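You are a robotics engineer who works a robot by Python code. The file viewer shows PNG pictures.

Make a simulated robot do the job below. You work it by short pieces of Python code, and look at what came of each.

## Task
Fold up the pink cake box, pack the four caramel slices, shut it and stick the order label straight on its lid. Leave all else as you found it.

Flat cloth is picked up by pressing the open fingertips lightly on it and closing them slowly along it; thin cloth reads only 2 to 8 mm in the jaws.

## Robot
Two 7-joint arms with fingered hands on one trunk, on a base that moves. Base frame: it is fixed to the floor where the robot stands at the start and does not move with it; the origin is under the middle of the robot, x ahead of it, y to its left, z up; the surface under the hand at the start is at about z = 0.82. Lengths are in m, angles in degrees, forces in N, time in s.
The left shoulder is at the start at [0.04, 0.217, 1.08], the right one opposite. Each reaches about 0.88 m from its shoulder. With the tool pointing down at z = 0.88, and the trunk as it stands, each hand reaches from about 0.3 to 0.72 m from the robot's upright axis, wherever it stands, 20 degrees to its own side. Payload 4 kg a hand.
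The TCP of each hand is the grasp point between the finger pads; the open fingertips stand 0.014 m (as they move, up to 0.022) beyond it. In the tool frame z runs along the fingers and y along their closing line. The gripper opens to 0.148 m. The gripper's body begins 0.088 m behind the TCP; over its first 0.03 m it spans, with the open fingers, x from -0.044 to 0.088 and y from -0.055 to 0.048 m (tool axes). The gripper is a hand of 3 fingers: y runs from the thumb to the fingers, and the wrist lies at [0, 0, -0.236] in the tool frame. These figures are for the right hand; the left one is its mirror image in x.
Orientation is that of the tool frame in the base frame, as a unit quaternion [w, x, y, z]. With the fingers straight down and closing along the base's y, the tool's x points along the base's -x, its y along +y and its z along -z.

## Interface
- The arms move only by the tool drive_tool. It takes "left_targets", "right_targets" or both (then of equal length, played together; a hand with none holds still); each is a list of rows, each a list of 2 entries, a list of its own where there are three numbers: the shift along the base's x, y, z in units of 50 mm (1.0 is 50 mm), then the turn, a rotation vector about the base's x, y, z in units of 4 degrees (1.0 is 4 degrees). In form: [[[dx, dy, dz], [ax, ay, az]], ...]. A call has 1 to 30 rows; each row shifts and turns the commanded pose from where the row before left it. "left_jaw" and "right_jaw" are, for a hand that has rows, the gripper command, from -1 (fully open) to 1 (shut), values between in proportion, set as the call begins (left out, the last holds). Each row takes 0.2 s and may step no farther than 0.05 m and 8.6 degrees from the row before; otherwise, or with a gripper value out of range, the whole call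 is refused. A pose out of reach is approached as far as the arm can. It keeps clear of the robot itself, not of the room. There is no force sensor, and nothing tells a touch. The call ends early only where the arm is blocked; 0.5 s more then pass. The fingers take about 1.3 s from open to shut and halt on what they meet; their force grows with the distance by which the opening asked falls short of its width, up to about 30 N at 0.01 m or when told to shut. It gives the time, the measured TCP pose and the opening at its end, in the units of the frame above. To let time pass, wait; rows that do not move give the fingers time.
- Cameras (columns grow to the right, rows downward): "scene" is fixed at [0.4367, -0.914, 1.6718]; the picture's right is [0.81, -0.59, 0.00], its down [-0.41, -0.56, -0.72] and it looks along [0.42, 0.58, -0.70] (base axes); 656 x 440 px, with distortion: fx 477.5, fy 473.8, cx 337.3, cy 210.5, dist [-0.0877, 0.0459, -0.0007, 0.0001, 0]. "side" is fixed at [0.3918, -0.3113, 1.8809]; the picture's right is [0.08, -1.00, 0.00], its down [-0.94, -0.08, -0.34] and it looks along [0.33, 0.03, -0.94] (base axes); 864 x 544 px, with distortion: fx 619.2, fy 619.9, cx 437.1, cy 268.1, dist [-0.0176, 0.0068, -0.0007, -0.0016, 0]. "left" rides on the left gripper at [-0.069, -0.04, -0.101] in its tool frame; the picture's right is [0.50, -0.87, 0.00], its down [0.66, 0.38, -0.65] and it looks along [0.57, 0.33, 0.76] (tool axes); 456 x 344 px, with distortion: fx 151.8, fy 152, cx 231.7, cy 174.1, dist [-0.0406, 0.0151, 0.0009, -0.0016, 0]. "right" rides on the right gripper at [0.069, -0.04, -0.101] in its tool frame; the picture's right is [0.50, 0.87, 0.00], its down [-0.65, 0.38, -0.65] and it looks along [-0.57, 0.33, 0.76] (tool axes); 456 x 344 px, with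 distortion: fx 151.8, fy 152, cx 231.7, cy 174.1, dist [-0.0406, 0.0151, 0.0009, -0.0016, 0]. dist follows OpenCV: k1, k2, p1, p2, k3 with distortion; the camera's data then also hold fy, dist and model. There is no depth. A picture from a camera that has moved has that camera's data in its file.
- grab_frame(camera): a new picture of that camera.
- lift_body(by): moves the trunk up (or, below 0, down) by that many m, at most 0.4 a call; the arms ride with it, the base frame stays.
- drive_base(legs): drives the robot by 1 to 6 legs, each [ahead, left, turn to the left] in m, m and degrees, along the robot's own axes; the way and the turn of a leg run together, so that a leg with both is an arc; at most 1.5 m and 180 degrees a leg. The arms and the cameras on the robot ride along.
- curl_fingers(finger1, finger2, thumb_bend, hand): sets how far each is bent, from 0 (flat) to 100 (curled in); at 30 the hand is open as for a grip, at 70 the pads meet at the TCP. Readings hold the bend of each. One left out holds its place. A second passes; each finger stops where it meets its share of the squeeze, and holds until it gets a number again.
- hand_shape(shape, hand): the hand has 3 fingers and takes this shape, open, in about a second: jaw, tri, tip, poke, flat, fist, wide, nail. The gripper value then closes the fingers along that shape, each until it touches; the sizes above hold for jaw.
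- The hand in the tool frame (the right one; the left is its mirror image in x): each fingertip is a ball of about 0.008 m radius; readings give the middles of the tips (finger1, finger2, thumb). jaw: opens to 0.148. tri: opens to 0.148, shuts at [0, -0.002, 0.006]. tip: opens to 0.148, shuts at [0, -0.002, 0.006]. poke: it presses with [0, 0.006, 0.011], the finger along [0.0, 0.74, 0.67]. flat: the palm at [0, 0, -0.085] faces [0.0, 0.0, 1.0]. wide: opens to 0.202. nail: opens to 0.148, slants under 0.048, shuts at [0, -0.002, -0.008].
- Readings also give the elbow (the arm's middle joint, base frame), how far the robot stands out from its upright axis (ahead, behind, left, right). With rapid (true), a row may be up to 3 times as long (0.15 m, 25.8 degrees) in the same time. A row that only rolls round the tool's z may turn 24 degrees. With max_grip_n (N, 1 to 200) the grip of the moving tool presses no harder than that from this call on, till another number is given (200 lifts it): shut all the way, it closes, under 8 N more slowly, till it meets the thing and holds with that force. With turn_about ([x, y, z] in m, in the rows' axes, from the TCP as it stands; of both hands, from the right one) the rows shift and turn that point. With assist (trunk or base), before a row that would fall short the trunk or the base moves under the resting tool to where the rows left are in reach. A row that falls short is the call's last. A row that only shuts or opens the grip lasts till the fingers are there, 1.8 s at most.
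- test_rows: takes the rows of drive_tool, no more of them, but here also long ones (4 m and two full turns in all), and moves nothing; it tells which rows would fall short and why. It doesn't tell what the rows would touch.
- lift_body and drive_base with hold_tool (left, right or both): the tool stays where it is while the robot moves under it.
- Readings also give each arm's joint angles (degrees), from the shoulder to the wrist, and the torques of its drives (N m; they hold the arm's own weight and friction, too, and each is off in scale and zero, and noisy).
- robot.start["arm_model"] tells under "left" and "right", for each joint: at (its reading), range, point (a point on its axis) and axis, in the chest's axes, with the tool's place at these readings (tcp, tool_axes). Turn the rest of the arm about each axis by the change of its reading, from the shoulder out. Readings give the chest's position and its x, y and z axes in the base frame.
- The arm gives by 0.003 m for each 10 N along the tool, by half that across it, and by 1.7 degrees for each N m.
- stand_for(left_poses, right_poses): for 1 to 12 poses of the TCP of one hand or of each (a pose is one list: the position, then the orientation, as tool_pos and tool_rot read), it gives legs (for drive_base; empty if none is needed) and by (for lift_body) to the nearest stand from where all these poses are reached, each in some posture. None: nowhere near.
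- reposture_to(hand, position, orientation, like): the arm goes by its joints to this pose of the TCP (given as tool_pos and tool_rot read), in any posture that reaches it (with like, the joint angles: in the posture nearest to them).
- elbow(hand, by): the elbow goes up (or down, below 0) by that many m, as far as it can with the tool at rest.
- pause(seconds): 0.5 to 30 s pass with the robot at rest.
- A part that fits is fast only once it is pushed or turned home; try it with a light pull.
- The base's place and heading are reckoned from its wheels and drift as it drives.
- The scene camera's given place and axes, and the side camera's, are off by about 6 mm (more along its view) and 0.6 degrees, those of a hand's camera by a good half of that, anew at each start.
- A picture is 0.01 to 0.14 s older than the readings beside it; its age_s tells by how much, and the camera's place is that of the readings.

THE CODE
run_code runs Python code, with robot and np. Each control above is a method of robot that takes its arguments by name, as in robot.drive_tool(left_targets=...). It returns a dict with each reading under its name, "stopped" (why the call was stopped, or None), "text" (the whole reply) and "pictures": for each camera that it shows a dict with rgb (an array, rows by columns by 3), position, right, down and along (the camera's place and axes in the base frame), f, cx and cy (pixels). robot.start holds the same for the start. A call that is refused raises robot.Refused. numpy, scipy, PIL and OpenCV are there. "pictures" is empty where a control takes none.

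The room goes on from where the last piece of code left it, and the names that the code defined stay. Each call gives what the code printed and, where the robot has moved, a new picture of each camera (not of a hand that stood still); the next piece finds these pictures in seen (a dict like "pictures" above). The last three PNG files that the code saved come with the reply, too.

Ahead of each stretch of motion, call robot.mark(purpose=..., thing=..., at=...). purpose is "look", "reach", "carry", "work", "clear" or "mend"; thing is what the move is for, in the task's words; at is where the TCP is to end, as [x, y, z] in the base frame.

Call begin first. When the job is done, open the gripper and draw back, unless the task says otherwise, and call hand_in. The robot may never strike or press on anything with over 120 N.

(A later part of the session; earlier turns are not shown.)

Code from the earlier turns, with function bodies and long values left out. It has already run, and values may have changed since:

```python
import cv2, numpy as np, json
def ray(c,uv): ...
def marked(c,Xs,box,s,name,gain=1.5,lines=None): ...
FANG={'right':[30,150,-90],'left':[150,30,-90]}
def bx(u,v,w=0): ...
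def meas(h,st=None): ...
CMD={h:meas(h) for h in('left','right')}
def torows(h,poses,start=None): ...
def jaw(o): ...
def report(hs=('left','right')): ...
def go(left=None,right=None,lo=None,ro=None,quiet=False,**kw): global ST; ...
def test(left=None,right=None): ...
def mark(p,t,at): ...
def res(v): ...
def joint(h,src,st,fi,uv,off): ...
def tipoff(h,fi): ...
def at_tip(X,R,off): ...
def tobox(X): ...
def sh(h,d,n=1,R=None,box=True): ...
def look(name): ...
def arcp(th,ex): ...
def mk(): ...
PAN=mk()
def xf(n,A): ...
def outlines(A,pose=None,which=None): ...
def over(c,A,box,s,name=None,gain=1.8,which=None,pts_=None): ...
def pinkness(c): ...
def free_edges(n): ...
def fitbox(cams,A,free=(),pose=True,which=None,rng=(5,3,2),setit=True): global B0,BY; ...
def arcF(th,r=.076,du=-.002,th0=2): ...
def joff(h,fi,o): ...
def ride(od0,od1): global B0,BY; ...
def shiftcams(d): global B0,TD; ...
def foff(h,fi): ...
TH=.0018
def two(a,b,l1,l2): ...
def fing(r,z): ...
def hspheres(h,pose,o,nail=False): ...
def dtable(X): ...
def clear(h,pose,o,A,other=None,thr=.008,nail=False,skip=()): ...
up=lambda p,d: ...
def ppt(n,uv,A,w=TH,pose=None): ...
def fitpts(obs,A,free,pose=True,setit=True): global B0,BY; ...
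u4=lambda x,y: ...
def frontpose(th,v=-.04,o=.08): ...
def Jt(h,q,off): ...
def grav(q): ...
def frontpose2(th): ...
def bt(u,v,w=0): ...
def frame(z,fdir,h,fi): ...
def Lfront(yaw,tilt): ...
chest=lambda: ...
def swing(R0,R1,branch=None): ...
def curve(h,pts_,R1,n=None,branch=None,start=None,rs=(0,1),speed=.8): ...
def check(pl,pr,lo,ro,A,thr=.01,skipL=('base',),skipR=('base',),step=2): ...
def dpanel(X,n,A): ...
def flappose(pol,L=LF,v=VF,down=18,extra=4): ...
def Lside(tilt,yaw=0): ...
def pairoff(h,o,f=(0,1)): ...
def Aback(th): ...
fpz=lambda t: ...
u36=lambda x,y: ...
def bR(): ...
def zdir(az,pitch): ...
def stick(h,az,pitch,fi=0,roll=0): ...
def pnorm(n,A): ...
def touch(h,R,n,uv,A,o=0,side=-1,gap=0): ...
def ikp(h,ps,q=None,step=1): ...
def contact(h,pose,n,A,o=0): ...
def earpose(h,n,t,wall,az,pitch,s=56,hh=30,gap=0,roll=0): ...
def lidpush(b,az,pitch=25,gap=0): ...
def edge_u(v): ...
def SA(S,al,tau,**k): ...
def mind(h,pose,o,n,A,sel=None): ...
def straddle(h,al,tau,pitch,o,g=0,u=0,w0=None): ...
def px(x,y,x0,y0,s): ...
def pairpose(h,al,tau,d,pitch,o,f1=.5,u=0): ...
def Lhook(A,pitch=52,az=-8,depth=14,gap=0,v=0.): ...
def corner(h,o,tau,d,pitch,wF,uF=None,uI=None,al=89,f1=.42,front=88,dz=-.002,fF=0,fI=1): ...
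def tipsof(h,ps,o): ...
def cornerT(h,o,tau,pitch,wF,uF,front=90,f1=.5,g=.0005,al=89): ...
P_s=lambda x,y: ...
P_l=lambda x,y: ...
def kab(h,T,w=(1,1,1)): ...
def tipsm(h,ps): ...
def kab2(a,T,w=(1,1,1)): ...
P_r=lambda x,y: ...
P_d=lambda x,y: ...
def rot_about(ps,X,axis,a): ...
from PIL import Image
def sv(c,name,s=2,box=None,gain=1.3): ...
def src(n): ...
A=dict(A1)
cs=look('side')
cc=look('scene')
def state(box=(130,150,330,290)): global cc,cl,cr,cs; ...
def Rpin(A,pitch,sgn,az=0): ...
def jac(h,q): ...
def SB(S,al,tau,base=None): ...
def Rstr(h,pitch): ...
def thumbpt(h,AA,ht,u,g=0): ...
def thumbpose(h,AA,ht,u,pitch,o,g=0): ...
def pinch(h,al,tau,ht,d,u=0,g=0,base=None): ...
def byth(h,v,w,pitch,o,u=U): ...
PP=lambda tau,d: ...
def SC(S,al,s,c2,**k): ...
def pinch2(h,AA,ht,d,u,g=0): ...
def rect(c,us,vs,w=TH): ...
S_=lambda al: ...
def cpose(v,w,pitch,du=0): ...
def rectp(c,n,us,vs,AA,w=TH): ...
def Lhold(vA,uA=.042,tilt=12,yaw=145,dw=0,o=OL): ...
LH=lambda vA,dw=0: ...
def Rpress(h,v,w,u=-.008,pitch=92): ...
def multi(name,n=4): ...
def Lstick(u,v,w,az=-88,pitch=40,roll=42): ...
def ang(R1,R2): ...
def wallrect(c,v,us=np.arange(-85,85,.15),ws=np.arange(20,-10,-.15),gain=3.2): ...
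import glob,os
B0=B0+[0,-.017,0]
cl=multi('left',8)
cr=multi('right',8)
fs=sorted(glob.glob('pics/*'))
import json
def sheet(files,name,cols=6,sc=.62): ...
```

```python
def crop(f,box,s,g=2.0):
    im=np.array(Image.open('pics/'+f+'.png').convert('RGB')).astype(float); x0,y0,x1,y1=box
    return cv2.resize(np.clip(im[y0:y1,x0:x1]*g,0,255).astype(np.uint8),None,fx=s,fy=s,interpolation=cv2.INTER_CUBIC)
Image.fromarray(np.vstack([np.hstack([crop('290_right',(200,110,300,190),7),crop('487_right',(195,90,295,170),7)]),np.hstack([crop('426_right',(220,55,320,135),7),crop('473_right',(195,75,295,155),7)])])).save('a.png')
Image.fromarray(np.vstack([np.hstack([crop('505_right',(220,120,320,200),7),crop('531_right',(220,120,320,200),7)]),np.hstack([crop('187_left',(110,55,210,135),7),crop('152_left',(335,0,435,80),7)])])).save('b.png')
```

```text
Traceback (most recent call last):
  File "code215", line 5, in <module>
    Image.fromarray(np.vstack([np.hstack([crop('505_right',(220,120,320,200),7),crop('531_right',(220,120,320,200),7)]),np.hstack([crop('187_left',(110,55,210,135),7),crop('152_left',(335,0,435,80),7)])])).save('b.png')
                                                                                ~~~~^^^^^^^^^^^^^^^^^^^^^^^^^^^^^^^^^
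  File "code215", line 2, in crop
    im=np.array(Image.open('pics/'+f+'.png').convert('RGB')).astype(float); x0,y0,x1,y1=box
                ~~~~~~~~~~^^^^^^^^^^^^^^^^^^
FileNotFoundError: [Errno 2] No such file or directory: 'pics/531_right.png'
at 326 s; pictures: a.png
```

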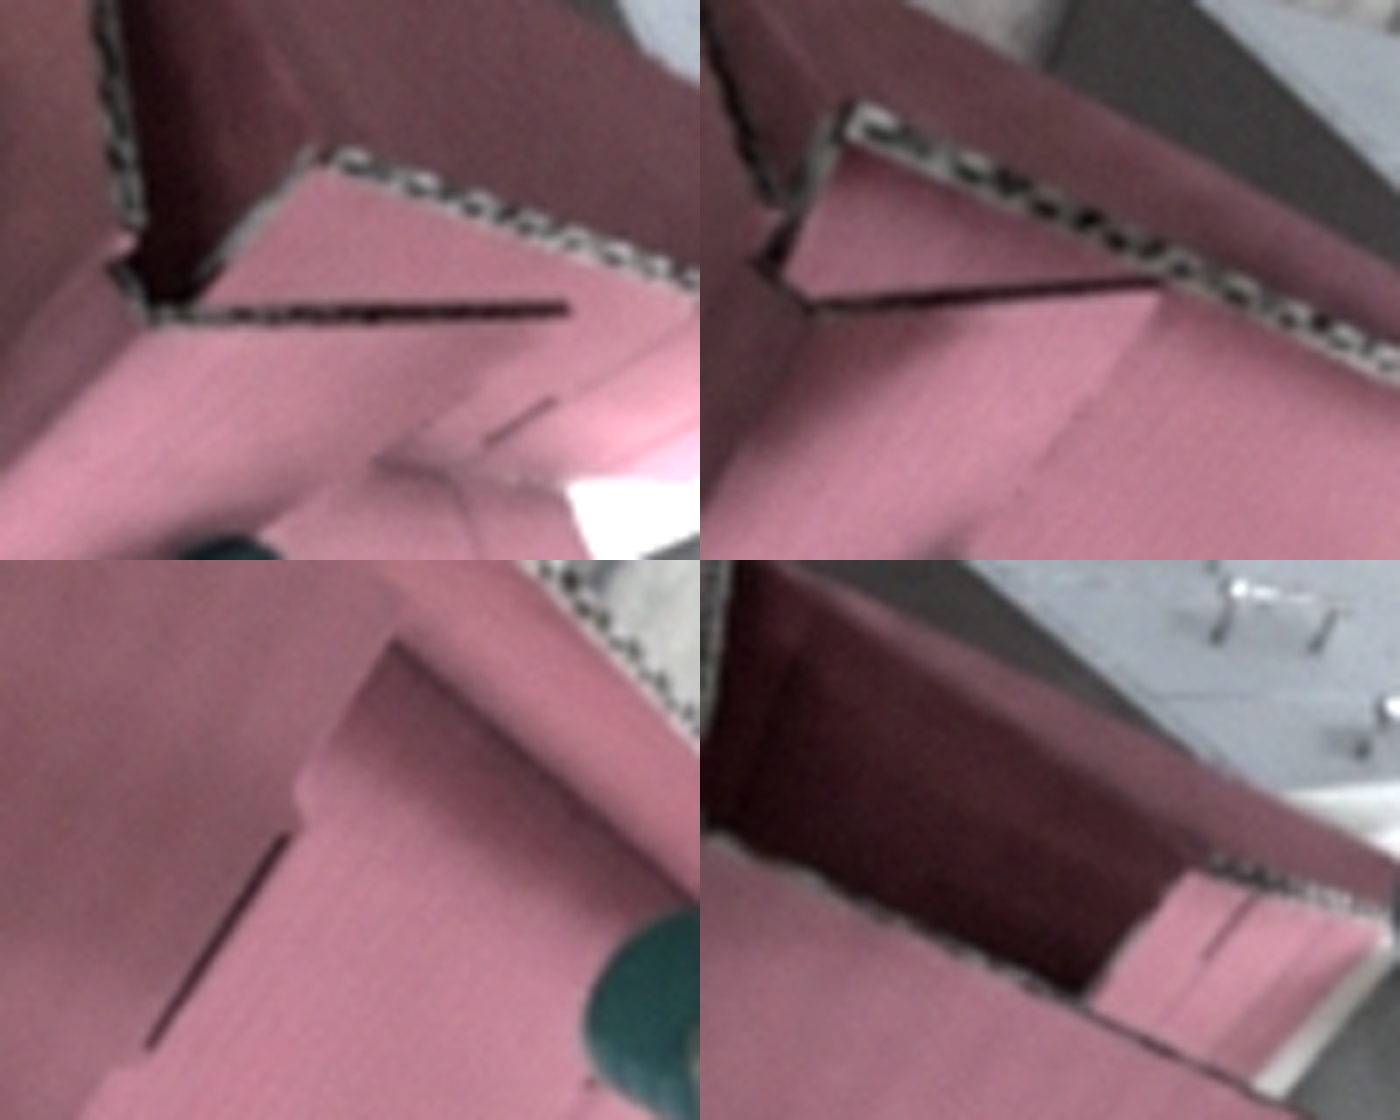

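```python
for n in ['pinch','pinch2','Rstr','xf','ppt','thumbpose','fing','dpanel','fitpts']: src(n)
print({k:(v if k in('sideR','stripR','inR','earFR') else '') for k,v in PAN.items()}); print(FANG, TH)
print([round(edge_u(v),3) for v in(-.12,0,.12,.28)])
```

```text
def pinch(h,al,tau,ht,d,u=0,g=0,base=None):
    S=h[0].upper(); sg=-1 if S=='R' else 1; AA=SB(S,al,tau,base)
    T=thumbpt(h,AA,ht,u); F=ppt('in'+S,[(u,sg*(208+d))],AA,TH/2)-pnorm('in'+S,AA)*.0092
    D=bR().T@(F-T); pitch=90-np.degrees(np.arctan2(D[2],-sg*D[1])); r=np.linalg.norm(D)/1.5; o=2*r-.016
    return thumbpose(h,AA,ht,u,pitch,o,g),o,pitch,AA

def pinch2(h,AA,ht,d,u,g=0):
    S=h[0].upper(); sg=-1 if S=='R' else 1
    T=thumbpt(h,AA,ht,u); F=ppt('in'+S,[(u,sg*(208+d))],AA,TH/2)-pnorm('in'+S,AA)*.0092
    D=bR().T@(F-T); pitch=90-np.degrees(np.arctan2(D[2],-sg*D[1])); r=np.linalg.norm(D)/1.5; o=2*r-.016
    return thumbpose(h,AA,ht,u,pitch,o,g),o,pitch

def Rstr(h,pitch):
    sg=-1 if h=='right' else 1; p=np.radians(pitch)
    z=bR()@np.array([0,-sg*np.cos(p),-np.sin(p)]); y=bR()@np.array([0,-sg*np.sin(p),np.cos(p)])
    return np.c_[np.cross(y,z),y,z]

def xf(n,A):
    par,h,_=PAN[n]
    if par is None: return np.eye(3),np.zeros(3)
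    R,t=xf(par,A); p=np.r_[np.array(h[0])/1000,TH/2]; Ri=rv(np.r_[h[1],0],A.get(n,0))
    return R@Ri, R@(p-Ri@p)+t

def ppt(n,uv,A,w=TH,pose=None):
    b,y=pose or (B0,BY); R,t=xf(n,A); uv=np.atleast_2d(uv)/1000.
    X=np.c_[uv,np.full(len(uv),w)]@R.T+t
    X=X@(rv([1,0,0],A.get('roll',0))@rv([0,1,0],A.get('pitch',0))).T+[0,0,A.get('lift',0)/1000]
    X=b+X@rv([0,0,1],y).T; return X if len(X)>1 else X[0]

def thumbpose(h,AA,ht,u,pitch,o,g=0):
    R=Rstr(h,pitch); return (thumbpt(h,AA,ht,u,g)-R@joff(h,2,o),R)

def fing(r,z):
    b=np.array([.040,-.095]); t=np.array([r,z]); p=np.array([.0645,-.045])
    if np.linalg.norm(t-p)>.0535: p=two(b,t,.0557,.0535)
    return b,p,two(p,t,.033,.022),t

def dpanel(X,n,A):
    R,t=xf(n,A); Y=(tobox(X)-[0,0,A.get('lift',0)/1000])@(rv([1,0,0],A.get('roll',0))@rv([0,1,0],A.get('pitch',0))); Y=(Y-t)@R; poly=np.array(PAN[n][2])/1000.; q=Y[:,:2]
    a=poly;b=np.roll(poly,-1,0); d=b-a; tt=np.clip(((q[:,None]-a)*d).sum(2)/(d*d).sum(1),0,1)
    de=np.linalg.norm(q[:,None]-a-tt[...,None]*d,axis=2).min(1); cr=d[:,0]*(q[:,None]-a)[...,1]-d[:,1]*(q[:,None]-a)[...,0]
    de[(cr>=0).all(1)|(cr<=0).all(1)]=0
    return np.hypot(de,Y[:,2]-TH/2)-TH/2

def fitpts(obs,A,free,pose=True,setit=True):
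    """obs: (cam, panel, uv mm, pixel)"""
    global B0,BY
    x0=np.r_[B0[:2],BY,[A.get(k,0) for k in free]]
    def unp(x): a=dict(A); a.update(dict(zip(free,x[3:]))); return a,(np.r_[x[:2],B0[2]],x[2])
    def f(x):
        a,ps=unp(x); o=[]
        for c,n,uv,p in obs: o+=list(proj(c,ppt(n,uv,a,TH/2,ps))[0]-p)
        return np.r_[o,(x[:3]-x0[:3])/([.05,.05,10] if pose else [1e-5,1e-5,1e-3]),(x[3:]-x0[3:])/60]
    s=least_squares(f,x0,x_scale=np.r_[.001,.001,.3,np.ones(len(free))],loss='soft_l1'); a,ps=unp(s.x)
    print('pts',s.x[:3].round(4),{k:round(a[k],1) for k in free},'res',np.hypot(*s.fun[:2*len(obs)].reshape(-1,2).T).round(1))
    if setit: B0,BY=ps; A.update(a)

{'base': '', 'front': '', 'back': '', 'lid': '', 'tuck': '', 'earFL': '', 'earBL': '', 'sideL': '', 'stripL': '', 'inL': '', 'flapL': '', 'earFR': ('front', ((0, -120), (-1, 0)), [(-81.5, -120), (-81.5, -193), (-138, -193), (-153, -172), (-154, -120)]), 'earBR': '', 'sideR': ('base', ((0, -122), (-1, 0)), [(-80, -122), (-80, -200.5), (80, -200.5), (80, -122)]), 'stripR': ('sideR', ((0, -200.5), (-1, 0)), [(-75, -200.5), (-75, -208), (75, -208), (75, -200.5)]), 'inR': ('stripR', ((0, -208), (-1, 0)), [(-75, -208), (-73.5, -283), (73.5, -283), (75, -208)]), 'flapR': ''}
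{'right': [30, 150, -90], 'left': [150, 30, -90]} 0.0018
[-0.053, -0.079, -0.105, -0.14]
at 326 s; pictures: none, as the robot has not moved
```

```python
OFF=np.array([.002,.0035,0])
def refit(free=('lid','tuck','back','front'),rng=(6,3,2)):
    global B0,cs,cc
    cs=look('side'); cc=look('scene'); B0=B0-OFF; fitbox([cs,cc],A,free=free,rng=rng); B0=B0+OFF
B0=B0+OFF
OR=.0265
def Rz(vf,wf,u=.018,pitch=68,o=OR,h='right'):
    R=Rstr(h,pitch); f=(joff(h,0,o)+joff(h,1,o))/2; return (bx(u,vf,wf)-R@f,R)
def Lledge(u,v,w,pitch=21,az=-84,roll=0,o=.07):
    R=stick('left',az,pitch,2,roll); return (bx(u,v,w)-R@joff('left',2,o),R)
A0=SC('R',89,55,116); A1=SC('R',90,52,83); A2=SC('R',90,90,10)
print('R tips',[(tobox(Rz(-.103,.089)[0]+Rz(-.103,.089)[1]@joff('right',i,OR))*1000).round(1) for i in range(3)])
print(clear('right',Rz(-.103,.089),OR,A1,(CMD['left'],0),thr=.008),ikp('right',[Rz(-.103,.089)]))
for nm,ps,AA in [('wait',Lledge(.018,-.025,.016),A1),('under',Lledge(.018,-.069,.013),A1),('up',Lledge(.018,-.050,.058),A2)]:
    print(nm,clear('left',ps,.07,AA,(Rz(-.103,.089),OR),thr=.008),ikp('left',[ps]))
```

```text
R tips [array([  -0.4, -103. ,   89. ]), array([  36.4, -103. ,   89. ]), array([  18. , -132.6,   77.1])]
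earBR:f2d 7 | sideR:f2d 1 | stripR:f0d 5,f1d 5,f2d 2 | inR:f0d 4,f1d 4 | hand:f0d 0 [(array([  88.,   44.,  -79.,  101., -109.,   96.,  125.]), np.float64(0.0))]
wait base:f2p 4,f2m -1,f2d 2 | front:cam -5 | table:f2p 5,f2m 1,f2d 4 [(array([ 54.,  22., -52.,  88., -94.,  67., 111.]), np.float64(0.0))]
under base:f2p 1,f2m -4,f2d -1 | front:cam -6 | inR:f0d -3,f1d 3 | table:f2p 2,f2m -2,f2d 1 | hand:f0m 3,f0d -3,f1d 4 [(array([ 54.,  17., -53.,  87., -99.,  65., 115.]), np.float64(0.0))]
up front:cam 7 | inR:f2d 1 | hand:f0d -1,f1d 7 [(array([ 58.,  20., -52.,  90., -97.,  68., 119.]), np.float64(0.0))]
at 326 s; pictures: none, as the robot has not moved
```

```python
def mins(h,ps,o,AA,other=None,skip=()):
    X,r,lab=hspheres(h,ps,o); out={}
    for n in PAN:
        d=dpanel(X,n,AA)-r
        for l,x in zip(lab,d):
            if (n,l) not in skip and (n,'*') not in skip: out[(n,l)]=min(out.get((n,l),9),x)
    if other is not None:
        X2,r2,l2=hspheres('left' if h=='right' else 'right',*other); out[('hand','')]=((np.linalg.norm(X[:,None]-X2,axis=2)-r2).min(1)-r).min()
    return out
def Lledge(u,v,w,pitch=21,az=-84,roll=0,o=.07):
    R=stick('left',az,pitch,2,roll); return (bx(u,v,w)-R@joff('left',2,o if np.ndim(o)==0 else o[2]),R)
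from scipy.optimize import differential_evolution
import time
def score(x,show=False):
    u,pitch,az,roll,o,uR=x
    a=mins('left',Lledge(u,-.068,.0135,pitch,az,roll,o),o,A1,(Rz(-.103,.089,uR),OR),skip=[('base','f2d'),('base','f2m'),('inR','f2d')])
    b=mins('left',Lledge(u,-.050,.058,pitch,az,roll,o),o,A2,(Rz(-.103,.089,uR),OR),skip=[('inR','f2d')])
    X,r,lab=hspheres('left',Lledge(u,-.068,.0135,pitch,az,roll,o),o); low=(tobox(X)[:,2]-r-.0018).min()
    m=min(min(a.values()),min(b.values()))
    if show: print(np.round(x,3),'min %.1f low %.1f'%(m*1000,low*1000),[(k,round(v*1000)) for k,v in sorted(a.items(),key=lambda t:t[1])[:5]],[(k,round(v*1000)) for k,v in sorted(b.items(),key=lambda t:t[1])[:3]])
    return -(m+3*min(0,low-.002))
t0=time.time()
res=differential_evolution(score,[(-.03,.05),(12,45),(-100,-70),(-45,50),(.03,.14),(-.04,.035)],maxiter=14,popsize=7,seed=1,polish=False)
score(res.x,True); print(time.time()-t0)
for i in np.argsort(res.population_energies)[1:6]: score(res.population[i],True)
```

```text
[ 2.8000e-02  1.6536e+01 -9.2671e+01  1.9150e+01  1.2400e-01 -2.4000e-02] min 5.5 low 1.8 [(('hand', ''), 6), (('front', 'f0d'), 13), (('front', 'f0m'), 14), (('inR', 'f2m'), 15), (('inR', 'f0d'), 16)] [(('inR', 'f2m'), 6), (('front', 'cam'), 20), (('hand', ''), 21)]
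18.867695331573486
[ 2.6000e-02  1.9510e+01 -9.4341e+01  1.9111e+01  1.2600e-01 -2.4000e-02] min 4.6 low 3.4 [(('hand', ''), 7), (('front', 'f0d'), 10), (('front', 'f0m'), 13), (('inR', 'f2m'), 14), (('inR', 'f0d'), 15)] [(('inR', 'f2m'), 5), (('hand', ''), 19), (('flapL', 'wrist'), 22)]
[ 2.4000e-02  2.0029e+01 -9.6349e+01  1.7320e+01  1.2500e-01 -2.1000e-02] min 4.6 low 3.2 [(('hand', ''), 8), (('flapL', 'wrist'), 9), (('front', 'f0d'), 11), (('lid', 'wrist'), 13), (('inR', 'f2m'), 14)] [(('inR', 'f2m'), 5), (('flapL', 'wrist'), 15), (('hand', ''), 20)]
[ 3.7000e-02  2.1024e+01 -9.4639e+01  2.7108e+01  1.1500e-01 -3.1000e-02] min 5.1 low 1.8 [(('front', 'f0m'), 5), (('inR', 'f0d'), 5), (('front', 'f0d'), 8), (('flapL', 'wrist'), 11), (('hand', ''), 13)] [(('inR', 'f2m'), 5), (('flapL', 'wrist'), 16), (('hand', ''), 21)]
[ 2.7000e-02  2.1461e+01 -9.0882e+01  1.9731e+01  1.2600e-01 -2.2000e-02] min 4.3 low 3.4 [(('hand', ''), 6), (('inR', 'f0d'), 8), (('front', 'f0d'), 10), (('stripR', 'f0d'), 12), (('front', 'cam'), 12)] [(('inR', 'f2m'), 4), (('hand', ''), 12), (('front', 'cam'), 20)]
[ 2.5000e-02  1.9780e+01 -9.3851e+01  1.8178e+01  1.3000e-01 -2.3000e-02] min 4.0 low 3.4 [(('hand', ''), 6), (('front', 'f0d'), 11), (('inR', 'f2m'), 13), (('front', 'cam'), 14), (('inR', 'f0d'), 15)] [(('inR', 'f2m'), 4), (('hand', ''), 17), (('front', 'cam'), 22)]
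at 326 s; pictures: none, as the robot has not moved
```

```python
uR=-.022
T1=Rz(-.107,.112,uR); T2=Rz(-.1035,.091,uR)
pr=curve('right',[T1[0],T2[0]],T2[1],n=8,rs=(0,.55))
for i,ps in enumerate(pr): print(i,(tobox(ps[0]+ps[1]@joff('right',2,OR))*1000).round(0),clear('right',ps,OR,A0,(CMD['left'],0),thr=.003))
test(right=pr)
```

```text
0 [ -11. -127.  102.] 
1 [ -16. -132.  103.] 
2 [ -20. -136.  102.] 
3 [ -22. -137.  101.] 
4 [ -22. -136.   98.] 
5 [ -22. -136.   92.] 
6 [ -22. -135.   85.] 
7 [ -22. -133.   79.] sideR:f2d 0 | stripR:f2d 0 | hand:f1d 3
every row is in reach
right fingertips at the last pose, as now bent (base frame): [[0.462, -0.335, 0.91], [0.472, -0.336, 0.91], [0.466, -0.342, 0.905]]
at 326 s; pictures: scene, side
```

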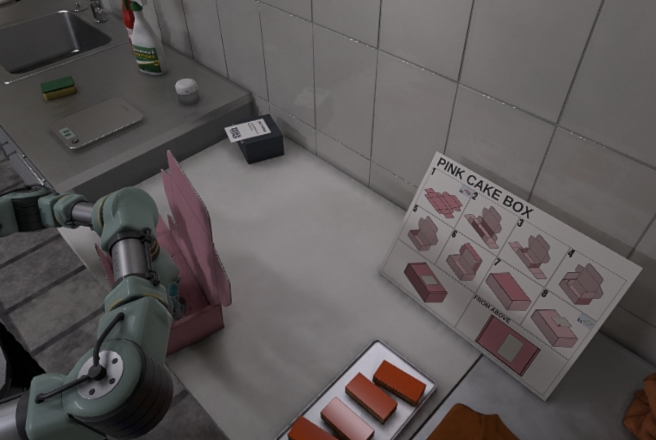

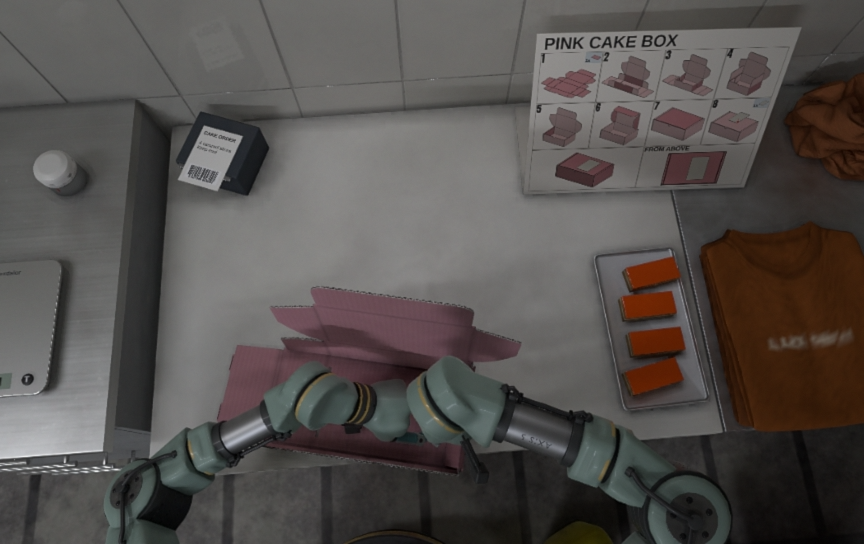

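```python
mark('mend','pink cake box (right top fold)',T2[0])
go(right=pr,ro=OR)
R_=stick('left',-92,27,2,25); TL=(bx(.012,-.012,.066),R_)
pl=curve('left',[bx(.0,-.055,.036),TL[0]],R_,n=8,rs=(.2,1))
check(pl,None,0,OR,A,thr=.004,skipL=('inR',),skipR=tuple(PAN))
mark('mend','pink cake box (right inner wall)',TL[0])
go(left=pl); refit(); state(); cl=multi('left',4)
over(cl,SC('R',90,52,83),(60,40,400,300),3,'a.png',2.0); over(cr,SC('R',90,52,83),(140,20,400,220),4,'b.png',2.0);
```

```text
right pos [ 0.4666 -0.3408  0.9197] err [ 0.8 -2.8  8.1] ang 0.2 open 0.0271 bend [63.0, 63.0, 63.0] q [89.3, 47.6, -77.9, 111.1, -108.6, 95.8, 132.6] 
   tips [[0.0177, 0.0106, 0.0055], [-0.0187, 0.0101, 0.0067], [0.0004, -0.0156, 0.0026]] tq [8.34, -2.21, 1.52, 0.35, -0.01, -0.28, -0.02]
left pos [ 0.5072 -0.2374  0.8852] err [ 2.1 -1.1  0.2] ang 0.3 open 0.0 bend [71.0, 71.0, 71.0] q [61.9, 24.5, -57.3, 84.0, -90.2, 76.9, 77.0] 
   tips [[-0.0056, 0.004, 0.0059], [0.0053, 0.0022, 0.0061], [-0.0001, -0.0057, 0.005]] tq [16.9, 2.09, 6.03, 4.61, 0.91, -0.37, -0.11]
fit 582 rms 0.72 [ 0.493  -0.2139 -4.7193 -1.061   1.2487 82.5948 87.2032] ('lid', 'tuck', 'back', 'front')
L [[7.6, -31.7, 64.7], [18.2, -33.3, 67.3], [16.7, -28.0, 59.3]] [71.0, 71.0, 71.0]
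R [[-36.4, -119.4, 94.2], [-0.1, -119.2, 95.0], [-18.0, -147.6, 83.5]] [63.0, 63.0, 63.0]
at 331 s; pictures: scene, right, left, side, a.png, b.png
```

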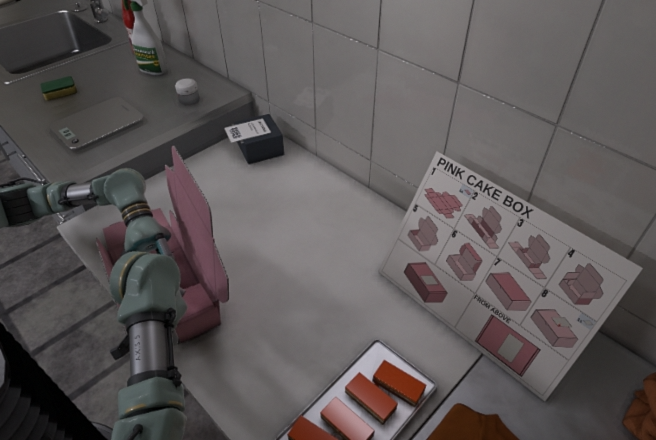

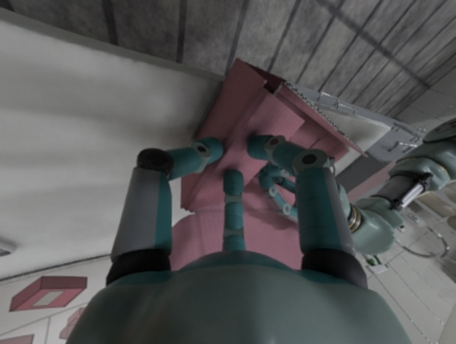

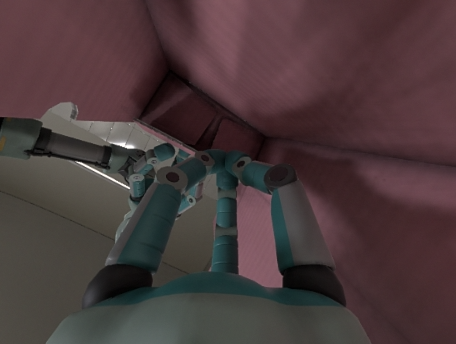

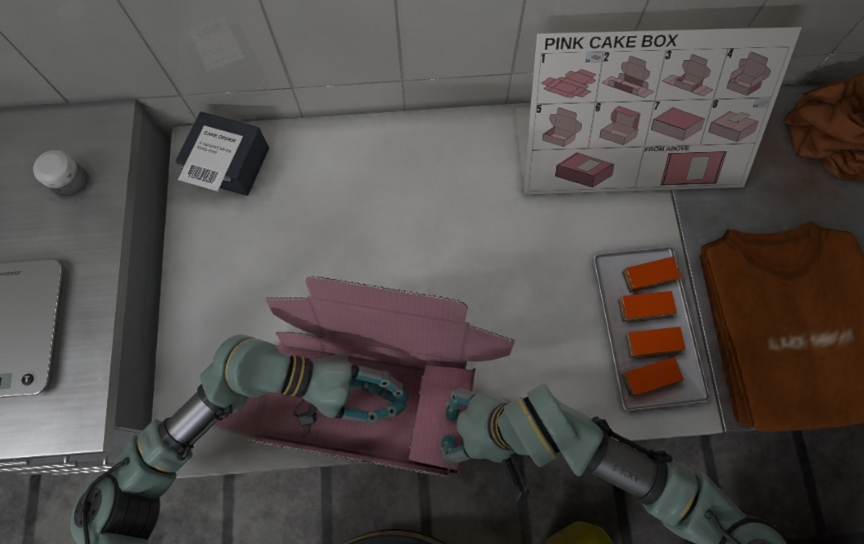

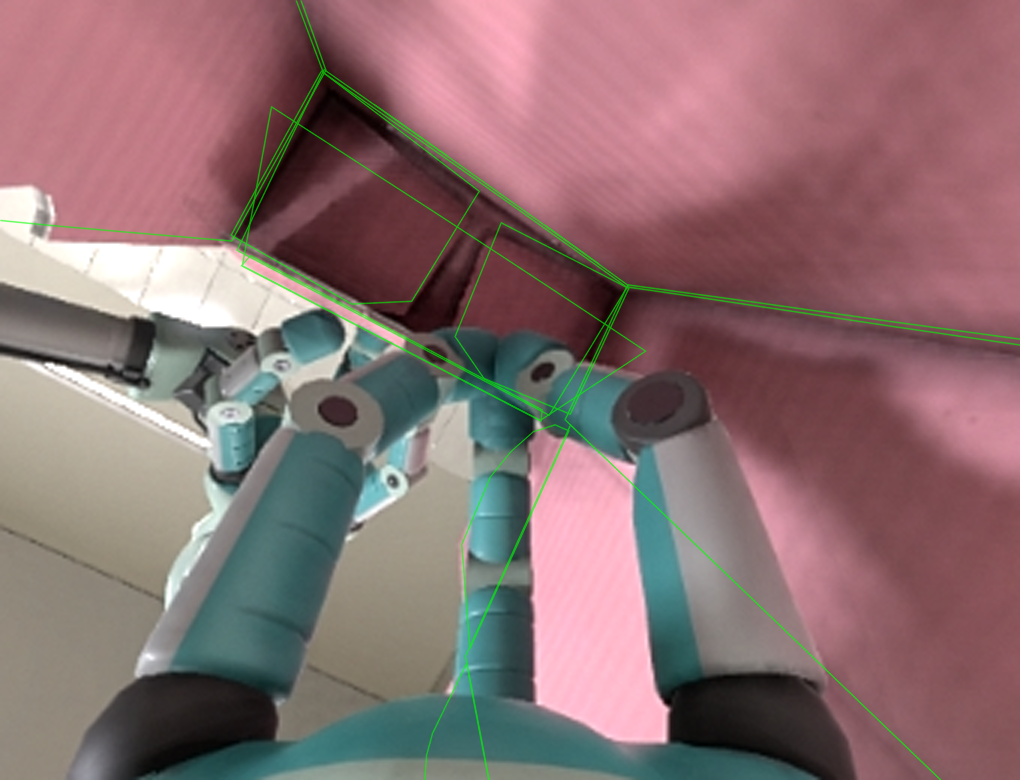

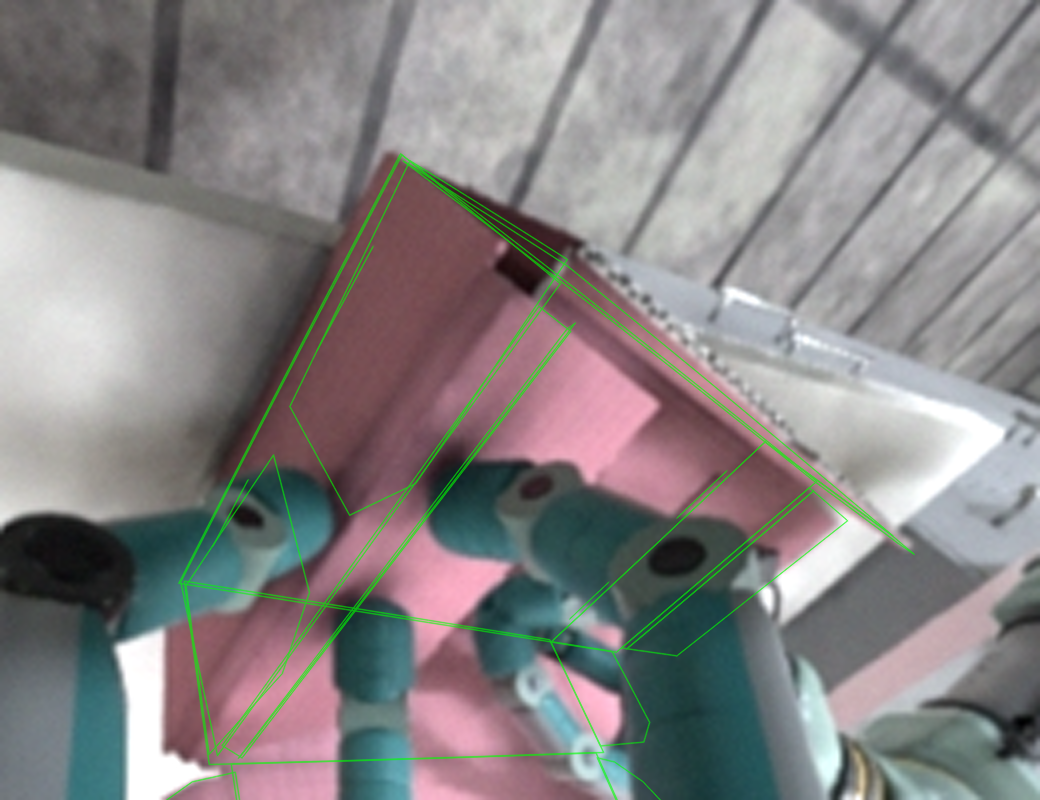

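```python
cr=multi('right',8); cl=multi('left',8); csm=multi('side',6); ccm=multi('scene',6)
marked(cr,None,(225,45,325,135),10,'a.png',2.0)
marked(cl,None,(120,55,260,190),7,'b.png',2.6)
Image.fromarray(np.hstack([marked(csm,None,(400,350,490,485),6,None,1.8),marked(ccm,None,(150,240,240,375),6,None,2.0)])).save('c.png')
report(['right']); print(tobox(cl['position'])*1000,tobox(cr['position'])*1000)
```

```text
right pos [ 0.466  -0.3402  0.9145] err [ 0.2 -2.2  2.9] ang 0.3 open 0.026 bend [63.0, 63.0, 63.0] q [88.7, 47.6, -78.0, 111.3, -108.7, 95.2, 132.9] 
   tips [[0.0177, 0.0114, 0.0061], [-0.0186, 0.0109, 0.005], [0.0002, -0.0192, 0.0051]] tq [11.96, -0.77, 3.83, 0.56, 0.23, -0.08, 0.02]
[-26.88921222  95.77975521  49.1296694 ] [ -81.78208006 -206.20421013  174.90993681]
at 331 s; pictures: a.png, b.png, c.png
```

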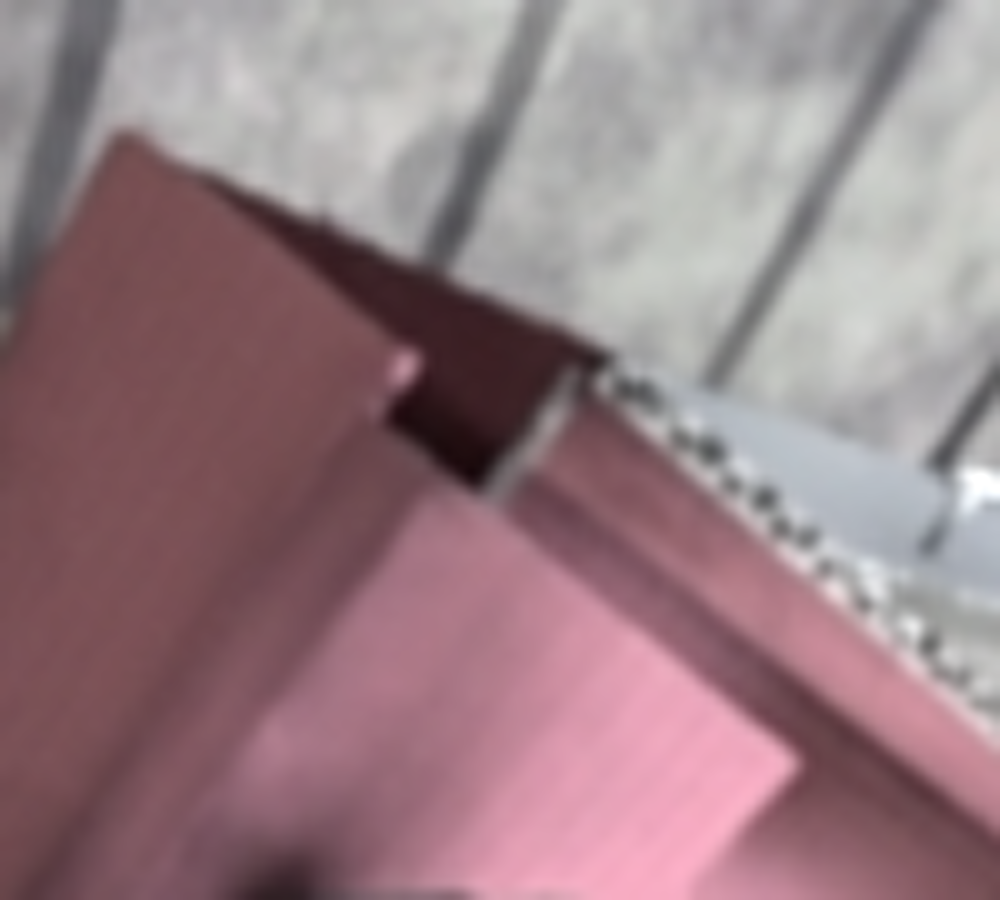

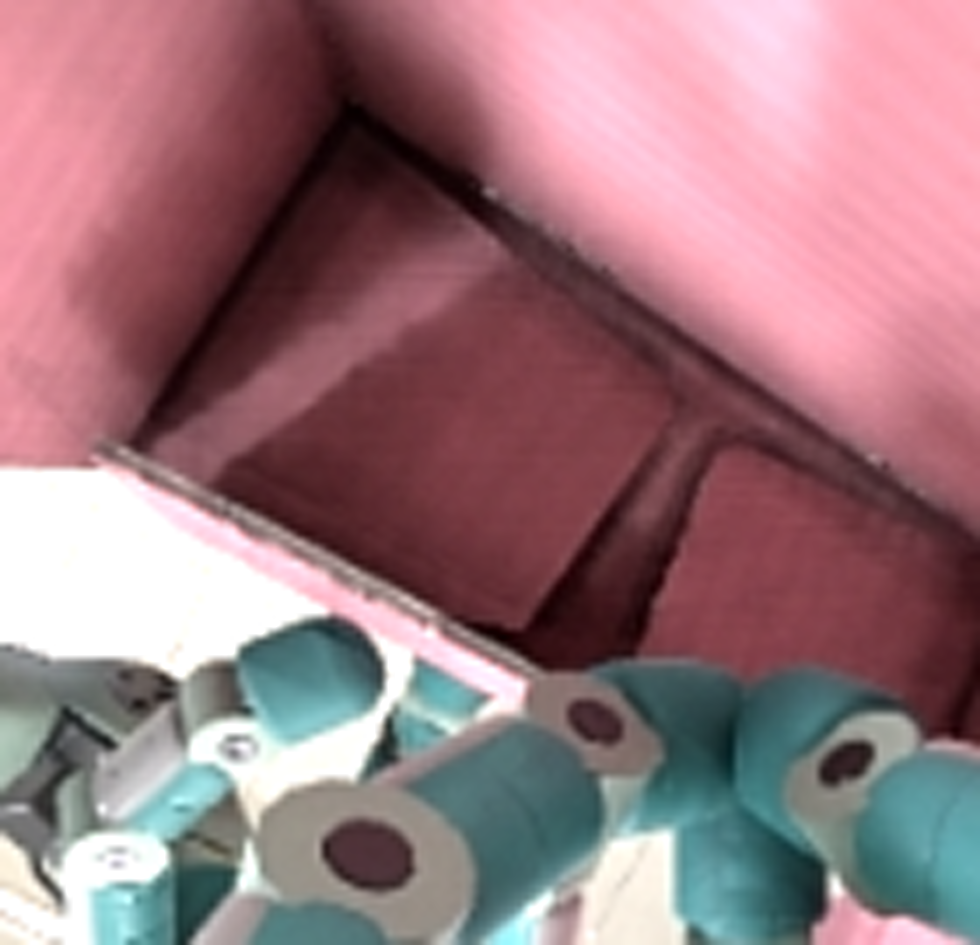

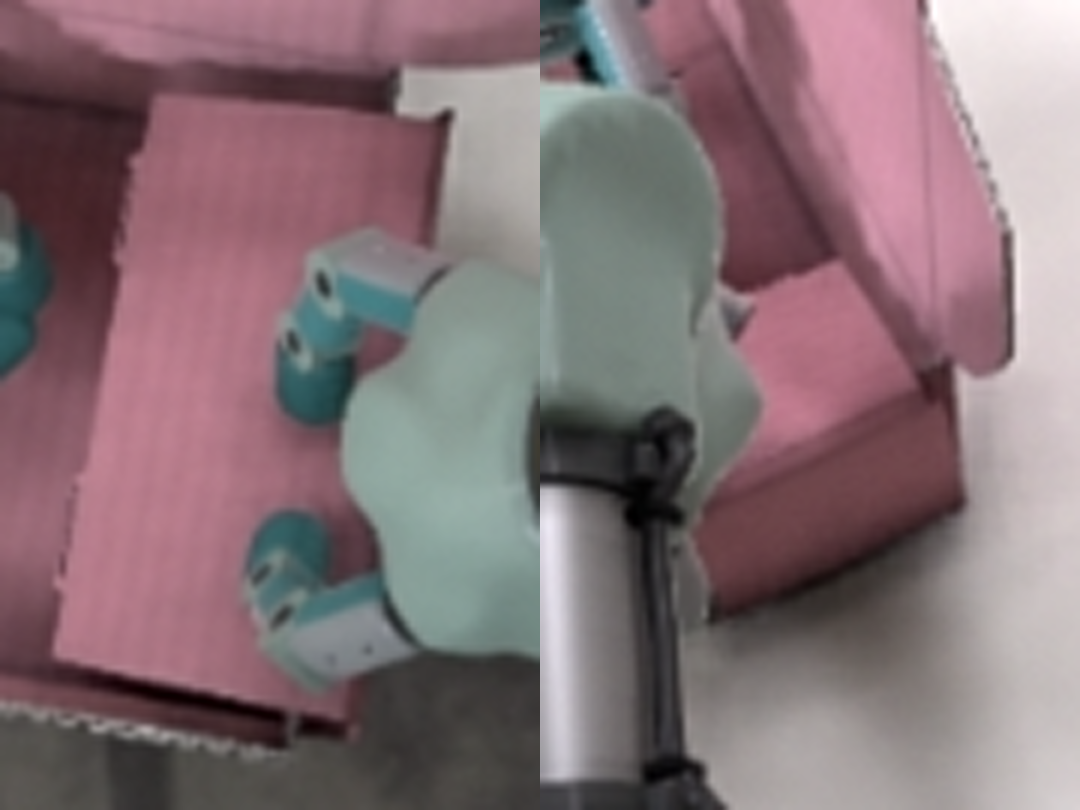

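```python
def sh(c): d=dict(c); d['position']=c['position']+OFF; return d
S_,C_=sh(csm),sh(ccm)
obs=[(cr,'sideR',(-80,-122),px(125,138,225,45,10)),(cr,'sideR',(-80,-200.5),px(408,358,225,45,10)),(cr,'stripR',(-75,-200.5),px(390,420,225,45,10)),(cr,'stripR',(-75,-208),px(440,484,225,45,10)),(cr,'inR',(-73.5,-283),px(800,767,225,45,10)),
(cl,'inR',(-73.5,-283),px(97,452,120,55,7)),(cl,'base',(-79,-119),px(352,108,120,55,7)),
(S_,'inR',(-73.5,-283),px(55,658,400,350,6)),(S_,'inR',(73.5,-283),px(155,98,400,350,6)),(S_,'sideR',(-80,-200.5),px(355,738,400,350,6)),(S_,'sideR',(80,-200.5),px(450,112,400,350,6)),
(C_,'inR',(73.5,-283),px(295,258,150,240,6)),(C_,'sideR',(80,-200.5),px(400,397,150,240,6)),(C_,'sideR',(80,-122),px(425,503,150,240,6))]
A.update(sideR=80,stripR=55,inR=60)
fitpts(obs,A,['sideR','stripR','inR'],pose=False)
fitpts(obs,A,['sideR','stripR','inR'],pose=True,setit=False)
for n,uv in [('sideR',(0,-200.5)),('stripR',(0,-208)),('inR',(0,-283))]: print(n,(tobox(ppt(n,uv,A,TH/2))*1000).round(1))
for n in('earFR','earBR'): print(n,[(tobox(ppt(n,uv,A,TH/2))*1000).round(0).tolist() for uv in PAN[n][2]])
for f in [(cl,px(520,622,120,55,7)),(cl,px(680,398,120,55,7)),(cl,px(722,440,120,55,7))]:
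    o_,d_=ray(*f); o_=tobox(o_); d_=d_@bR(); print([((o_+d_*(v-o_[1])/d_[1])*1000).round(0).tolist() for v in(-.112,-.12)])
```

```text
pts [ 0.495  -0.2104 -4.7192] {'sideR': np.float64(80.3), 'stripR': np.float64(29.7), 'inR': np.float64(80.6)} res [2.3 0.9 2.1 0.5 2.7 5.8 7.6 1.4 1.1 0.9 0.1 1.2 0.9 0.3]
pts [ 0.4954 -0.2122 -4.6764] {'sideR': np.float64(81.5), 'stripR': np.float64(31.6), 'inR': np.float64(78.0)} res [1.2 0.6 3.1 1.4 1.9 4.9 6.5 1.2 1.3 0.5 0.4 1.5 0.8 1. ]
sideR [  -0.  -135.2   78.3]
stripR [   0.  -132.6   85.3]
inR [  0.  -58.9  71.5]
earFR [[-80.0, -120.0, 2.0], [-7.0, -119.0, 6.0], [-10.0, -119.0, 62.0], [-32.0, -119.0, 76.0], [-84.0, -120.0, 75.0]]
earBR [[80.0, -120.0, 2.0], [8.0, -119.0, 12.0], [15.0, -119.0, 67.0], [38.0, -119.0, 78.0], [89.0, -120.0, 73.0]]
[[-12.0, -112.0, 68.0], [-11.0, -120.0, 69.0]]
[[-6.0, -112.0, 17.0], [-5.0, -120.0, 16.0]]
[[5.0, -112.0, 19.0], [6.0, -120.0, 18.0]]
at 331 s; pictures: none, as the robot has not moved
```

```python
A.update(sideR=80.5,stripR=38,inR=72)
print([(tobox(ppt(n,uv,A,TH/2))*1000).round(1) for n,uv in [('stripR',(0,-208)),('inR',(0,-283))]])
Az=SC('R',79,128,-52); print([(tobox(ppt(n,uv,Az,TH/2))*1000).round(1) for n,uv in [('stripR',(0,-208)),('inR',(0,-283))]])
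def under(AA,d,u): return tobox(ppt('inR',(u,-208-d),AA,TH/2)+pnorm('inR',AA)*.011)
print(under(A,66,10)*1000,under(Az,66,10)*1000)
Rn=(meas('right'),OR)
for u,pitch,az,roll,o in [(10,22,-90,0,.05),(10,22,-92,-10,.05),(5,22,-92,-15,.055),(15,20,-92,5,.05),(5,25,-92,-15,.06)]:
    a=mins('left',Lledge(*(under(A,66,u)-[0,0,.003]),pitch,az,roll,o),o,A,Rn,skip=[('inR','f2d')])
    b=mins('left',Lledge(*under(Az,66,u),pitch,az,roll,o),o,Az,Rn,skip=[('inR','f2d')])
    print((u,pitch,az,roll,o),[(k,round(v*1000)) for k,v in sorted(a.items(),key=lambda t:t[1])[:4]],[(k,round(v*1000)) for k,v in sorted(b.items(),key=lambda t:t[1])[:3]],ikp('left',[Lledge(*under(Az,66,u),pitch,az,roll,o)])[0])
```

```text
[array([  -0. , -131.4,   84.9]), array([ -0. , -57.6,  71.2])]
[array([  -0. , -130.3,   74.6]), array([  0. , -62.3, 106.2])]
[ 10.         -68.48731324  62.0711994 ] [ 10.         -65.83084238  92.47622477]
(10, 22, -90, 0, 0.05) [(('front', 'cam'), 4), (('inR', 'f2m'), 12), (('inR', 'f0d'), 19), (('inR', 'f1d'), 19)] [(('inR', 'f2m'), 18), (('hand', ''), 23), (('inR', 'f0d'), 29)] (array([ 64.,  20., -55.,  86., -90.,  74., 110.]), np.float64(0.0))
(10, 22, -92, -10, 0.05) [(('inR', 'f2m'), 12), (('inR', 'f1d'), 14), (('front', 'cam'), 15), (('lid', 'f1p'), 15)] [(('inR', 'f2m'), 17), (('lid', 'f1p'), 20), (('lid', 'f1m'), 24)] (array([ 65.,  18., -55.,  82., -88.,  77., 115.]), np.float64(0.0))
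(5, 22, -92, -15, 0.055) [(('inR', 'f2m'), 12), (('inR', 'f1d'), 13), (('lid', 'f1p'), 14), (('lid', 'f1m'), 17)] [(('inR', 'f2m'), 17), (('lid', 'f1p'), 19), (('lid', 'f1m'), 22)] (array([ 65.,  19., -55.,  82., -88.,  77., 121.]), np.float64(0.0))
(15, 20, -92, 5, 0.05) [(('front', 'cam'), 9), (('inR', 'f2m'), 13), (('inR', 'f0d'), 17), (('inR', 'f1d'), 21)] [(('inR', 'f2m'), 18), (('hand', ''), 23), (('inR', 'f0d'), 26)] (array([ 64.,  19., -54.,  83., -87.,  76., 100.]), np.float64(0.0))
(5, 25, -92, -15, 0.06) [(('inR', 'f2m'), 10), (('lid', 'f1p'), 12), (('inR', 'f1d'), 14), (('lid', 'f1m'), 15)] [(('inR', 'f2m'), 16), (('lid', 'f1p'), 17), (('lid', 'f1m'), 20)] (array([ 67.,  18., -57.,  83., -90.,  77., 123.]), np.float64(0.0001))
at 331 s; pictures: none, as the robot has not moved
```

```python
OLL=.052
def LL(X): return Lledge(*X,22,-91,-10,OLL)
X1=under(A,66,8)-[0,0,.005]; T=LL(X1)
pl=curve('left',[LL(X1+[0,.033,-.006])[0],T[0]],T[1],n=9,rs=(0,.6))
check(pl,None,OLL,OR,A,thr=.005,skipL=(),skipR=tuple(PAN),step=1)
mark('mend','pink cake box (right inner wall)',T[0])
go(left=pl,lo=OLL); state()
over(cl,A,(60,40,400,300),3,'a.png',2.0);
```

```text
left pos [ 0.5034 -0.2875  0.91  ] err [ 0.8 -0.6  0.6] ang 0.4 open 0.0521 bend [56.0, 56.0, 56.0] q [62.1, 19.0, -56.6, 83.3, -88.8, 73.1, 115.6] 
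   tips [[-0.0284, 0.0172, 0.0063], [0.0285, 0.0166, 0.0055], [-0.0005, -0.0341, 0.0058]] tq [17.36, 1.45, 5.83, 4.77, 0.81, -0.38, -0.05]
L [[-10.4, -89.9, 108.9], [45.5, -85.9, 99.4], [8.3, -68.8, 57.8]] [56.0, 56.0, 56.0]
R [[-37.6, -119.7, 94.4], [-0.8, -119.4, 94.7], [-18.3, -149.8, 83.0]] [63.0, 63.0, 62.0]
at 333 s; pictures: scene, left, side, a.png
```

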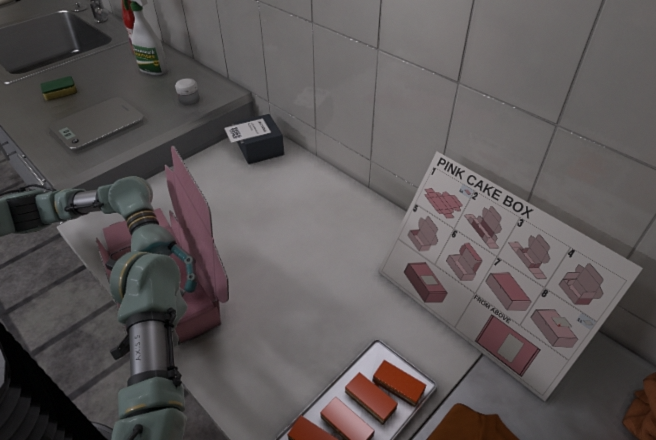

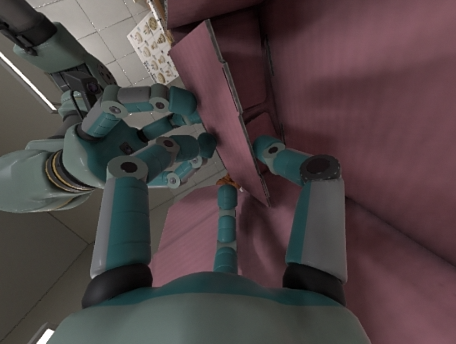

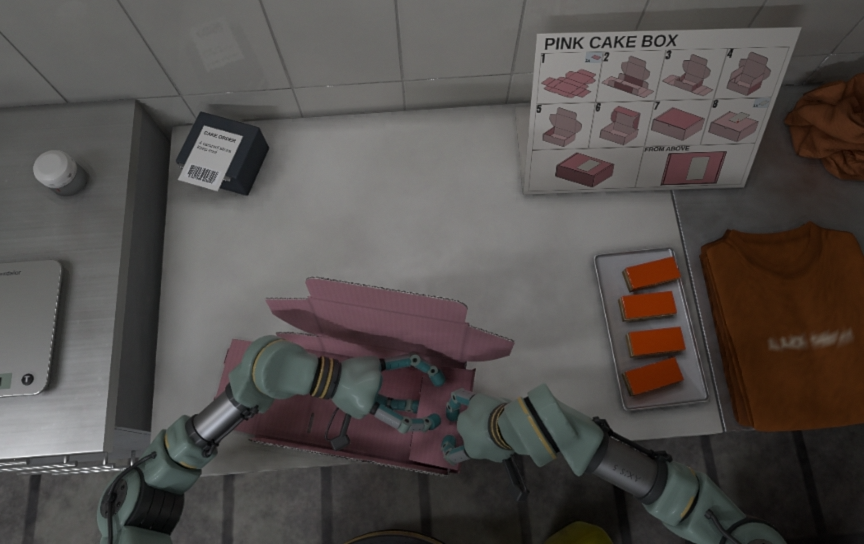

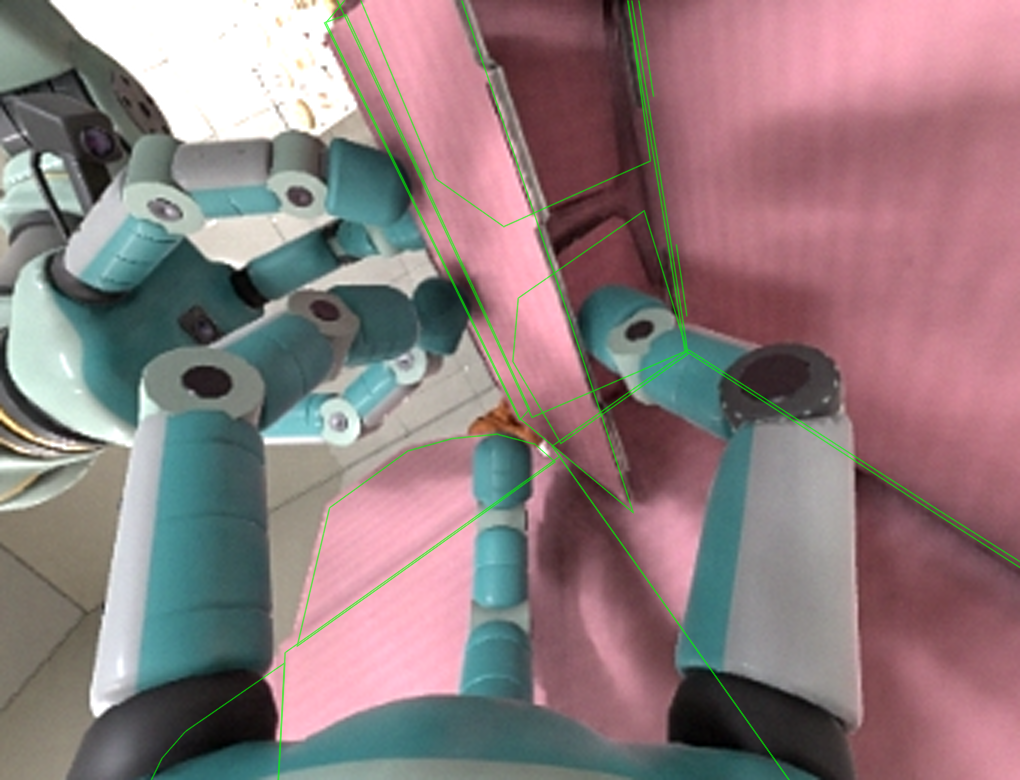

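```python
cl=multi('left',10); cl_before=cl
marked(cl,None,(160,10,280,130),8,'a.png',2.0); marked(cl,None,(210,55,255,120),15,'b.png',2.0);
```

```text
at 333 s; pictures: a.png, b.png
```

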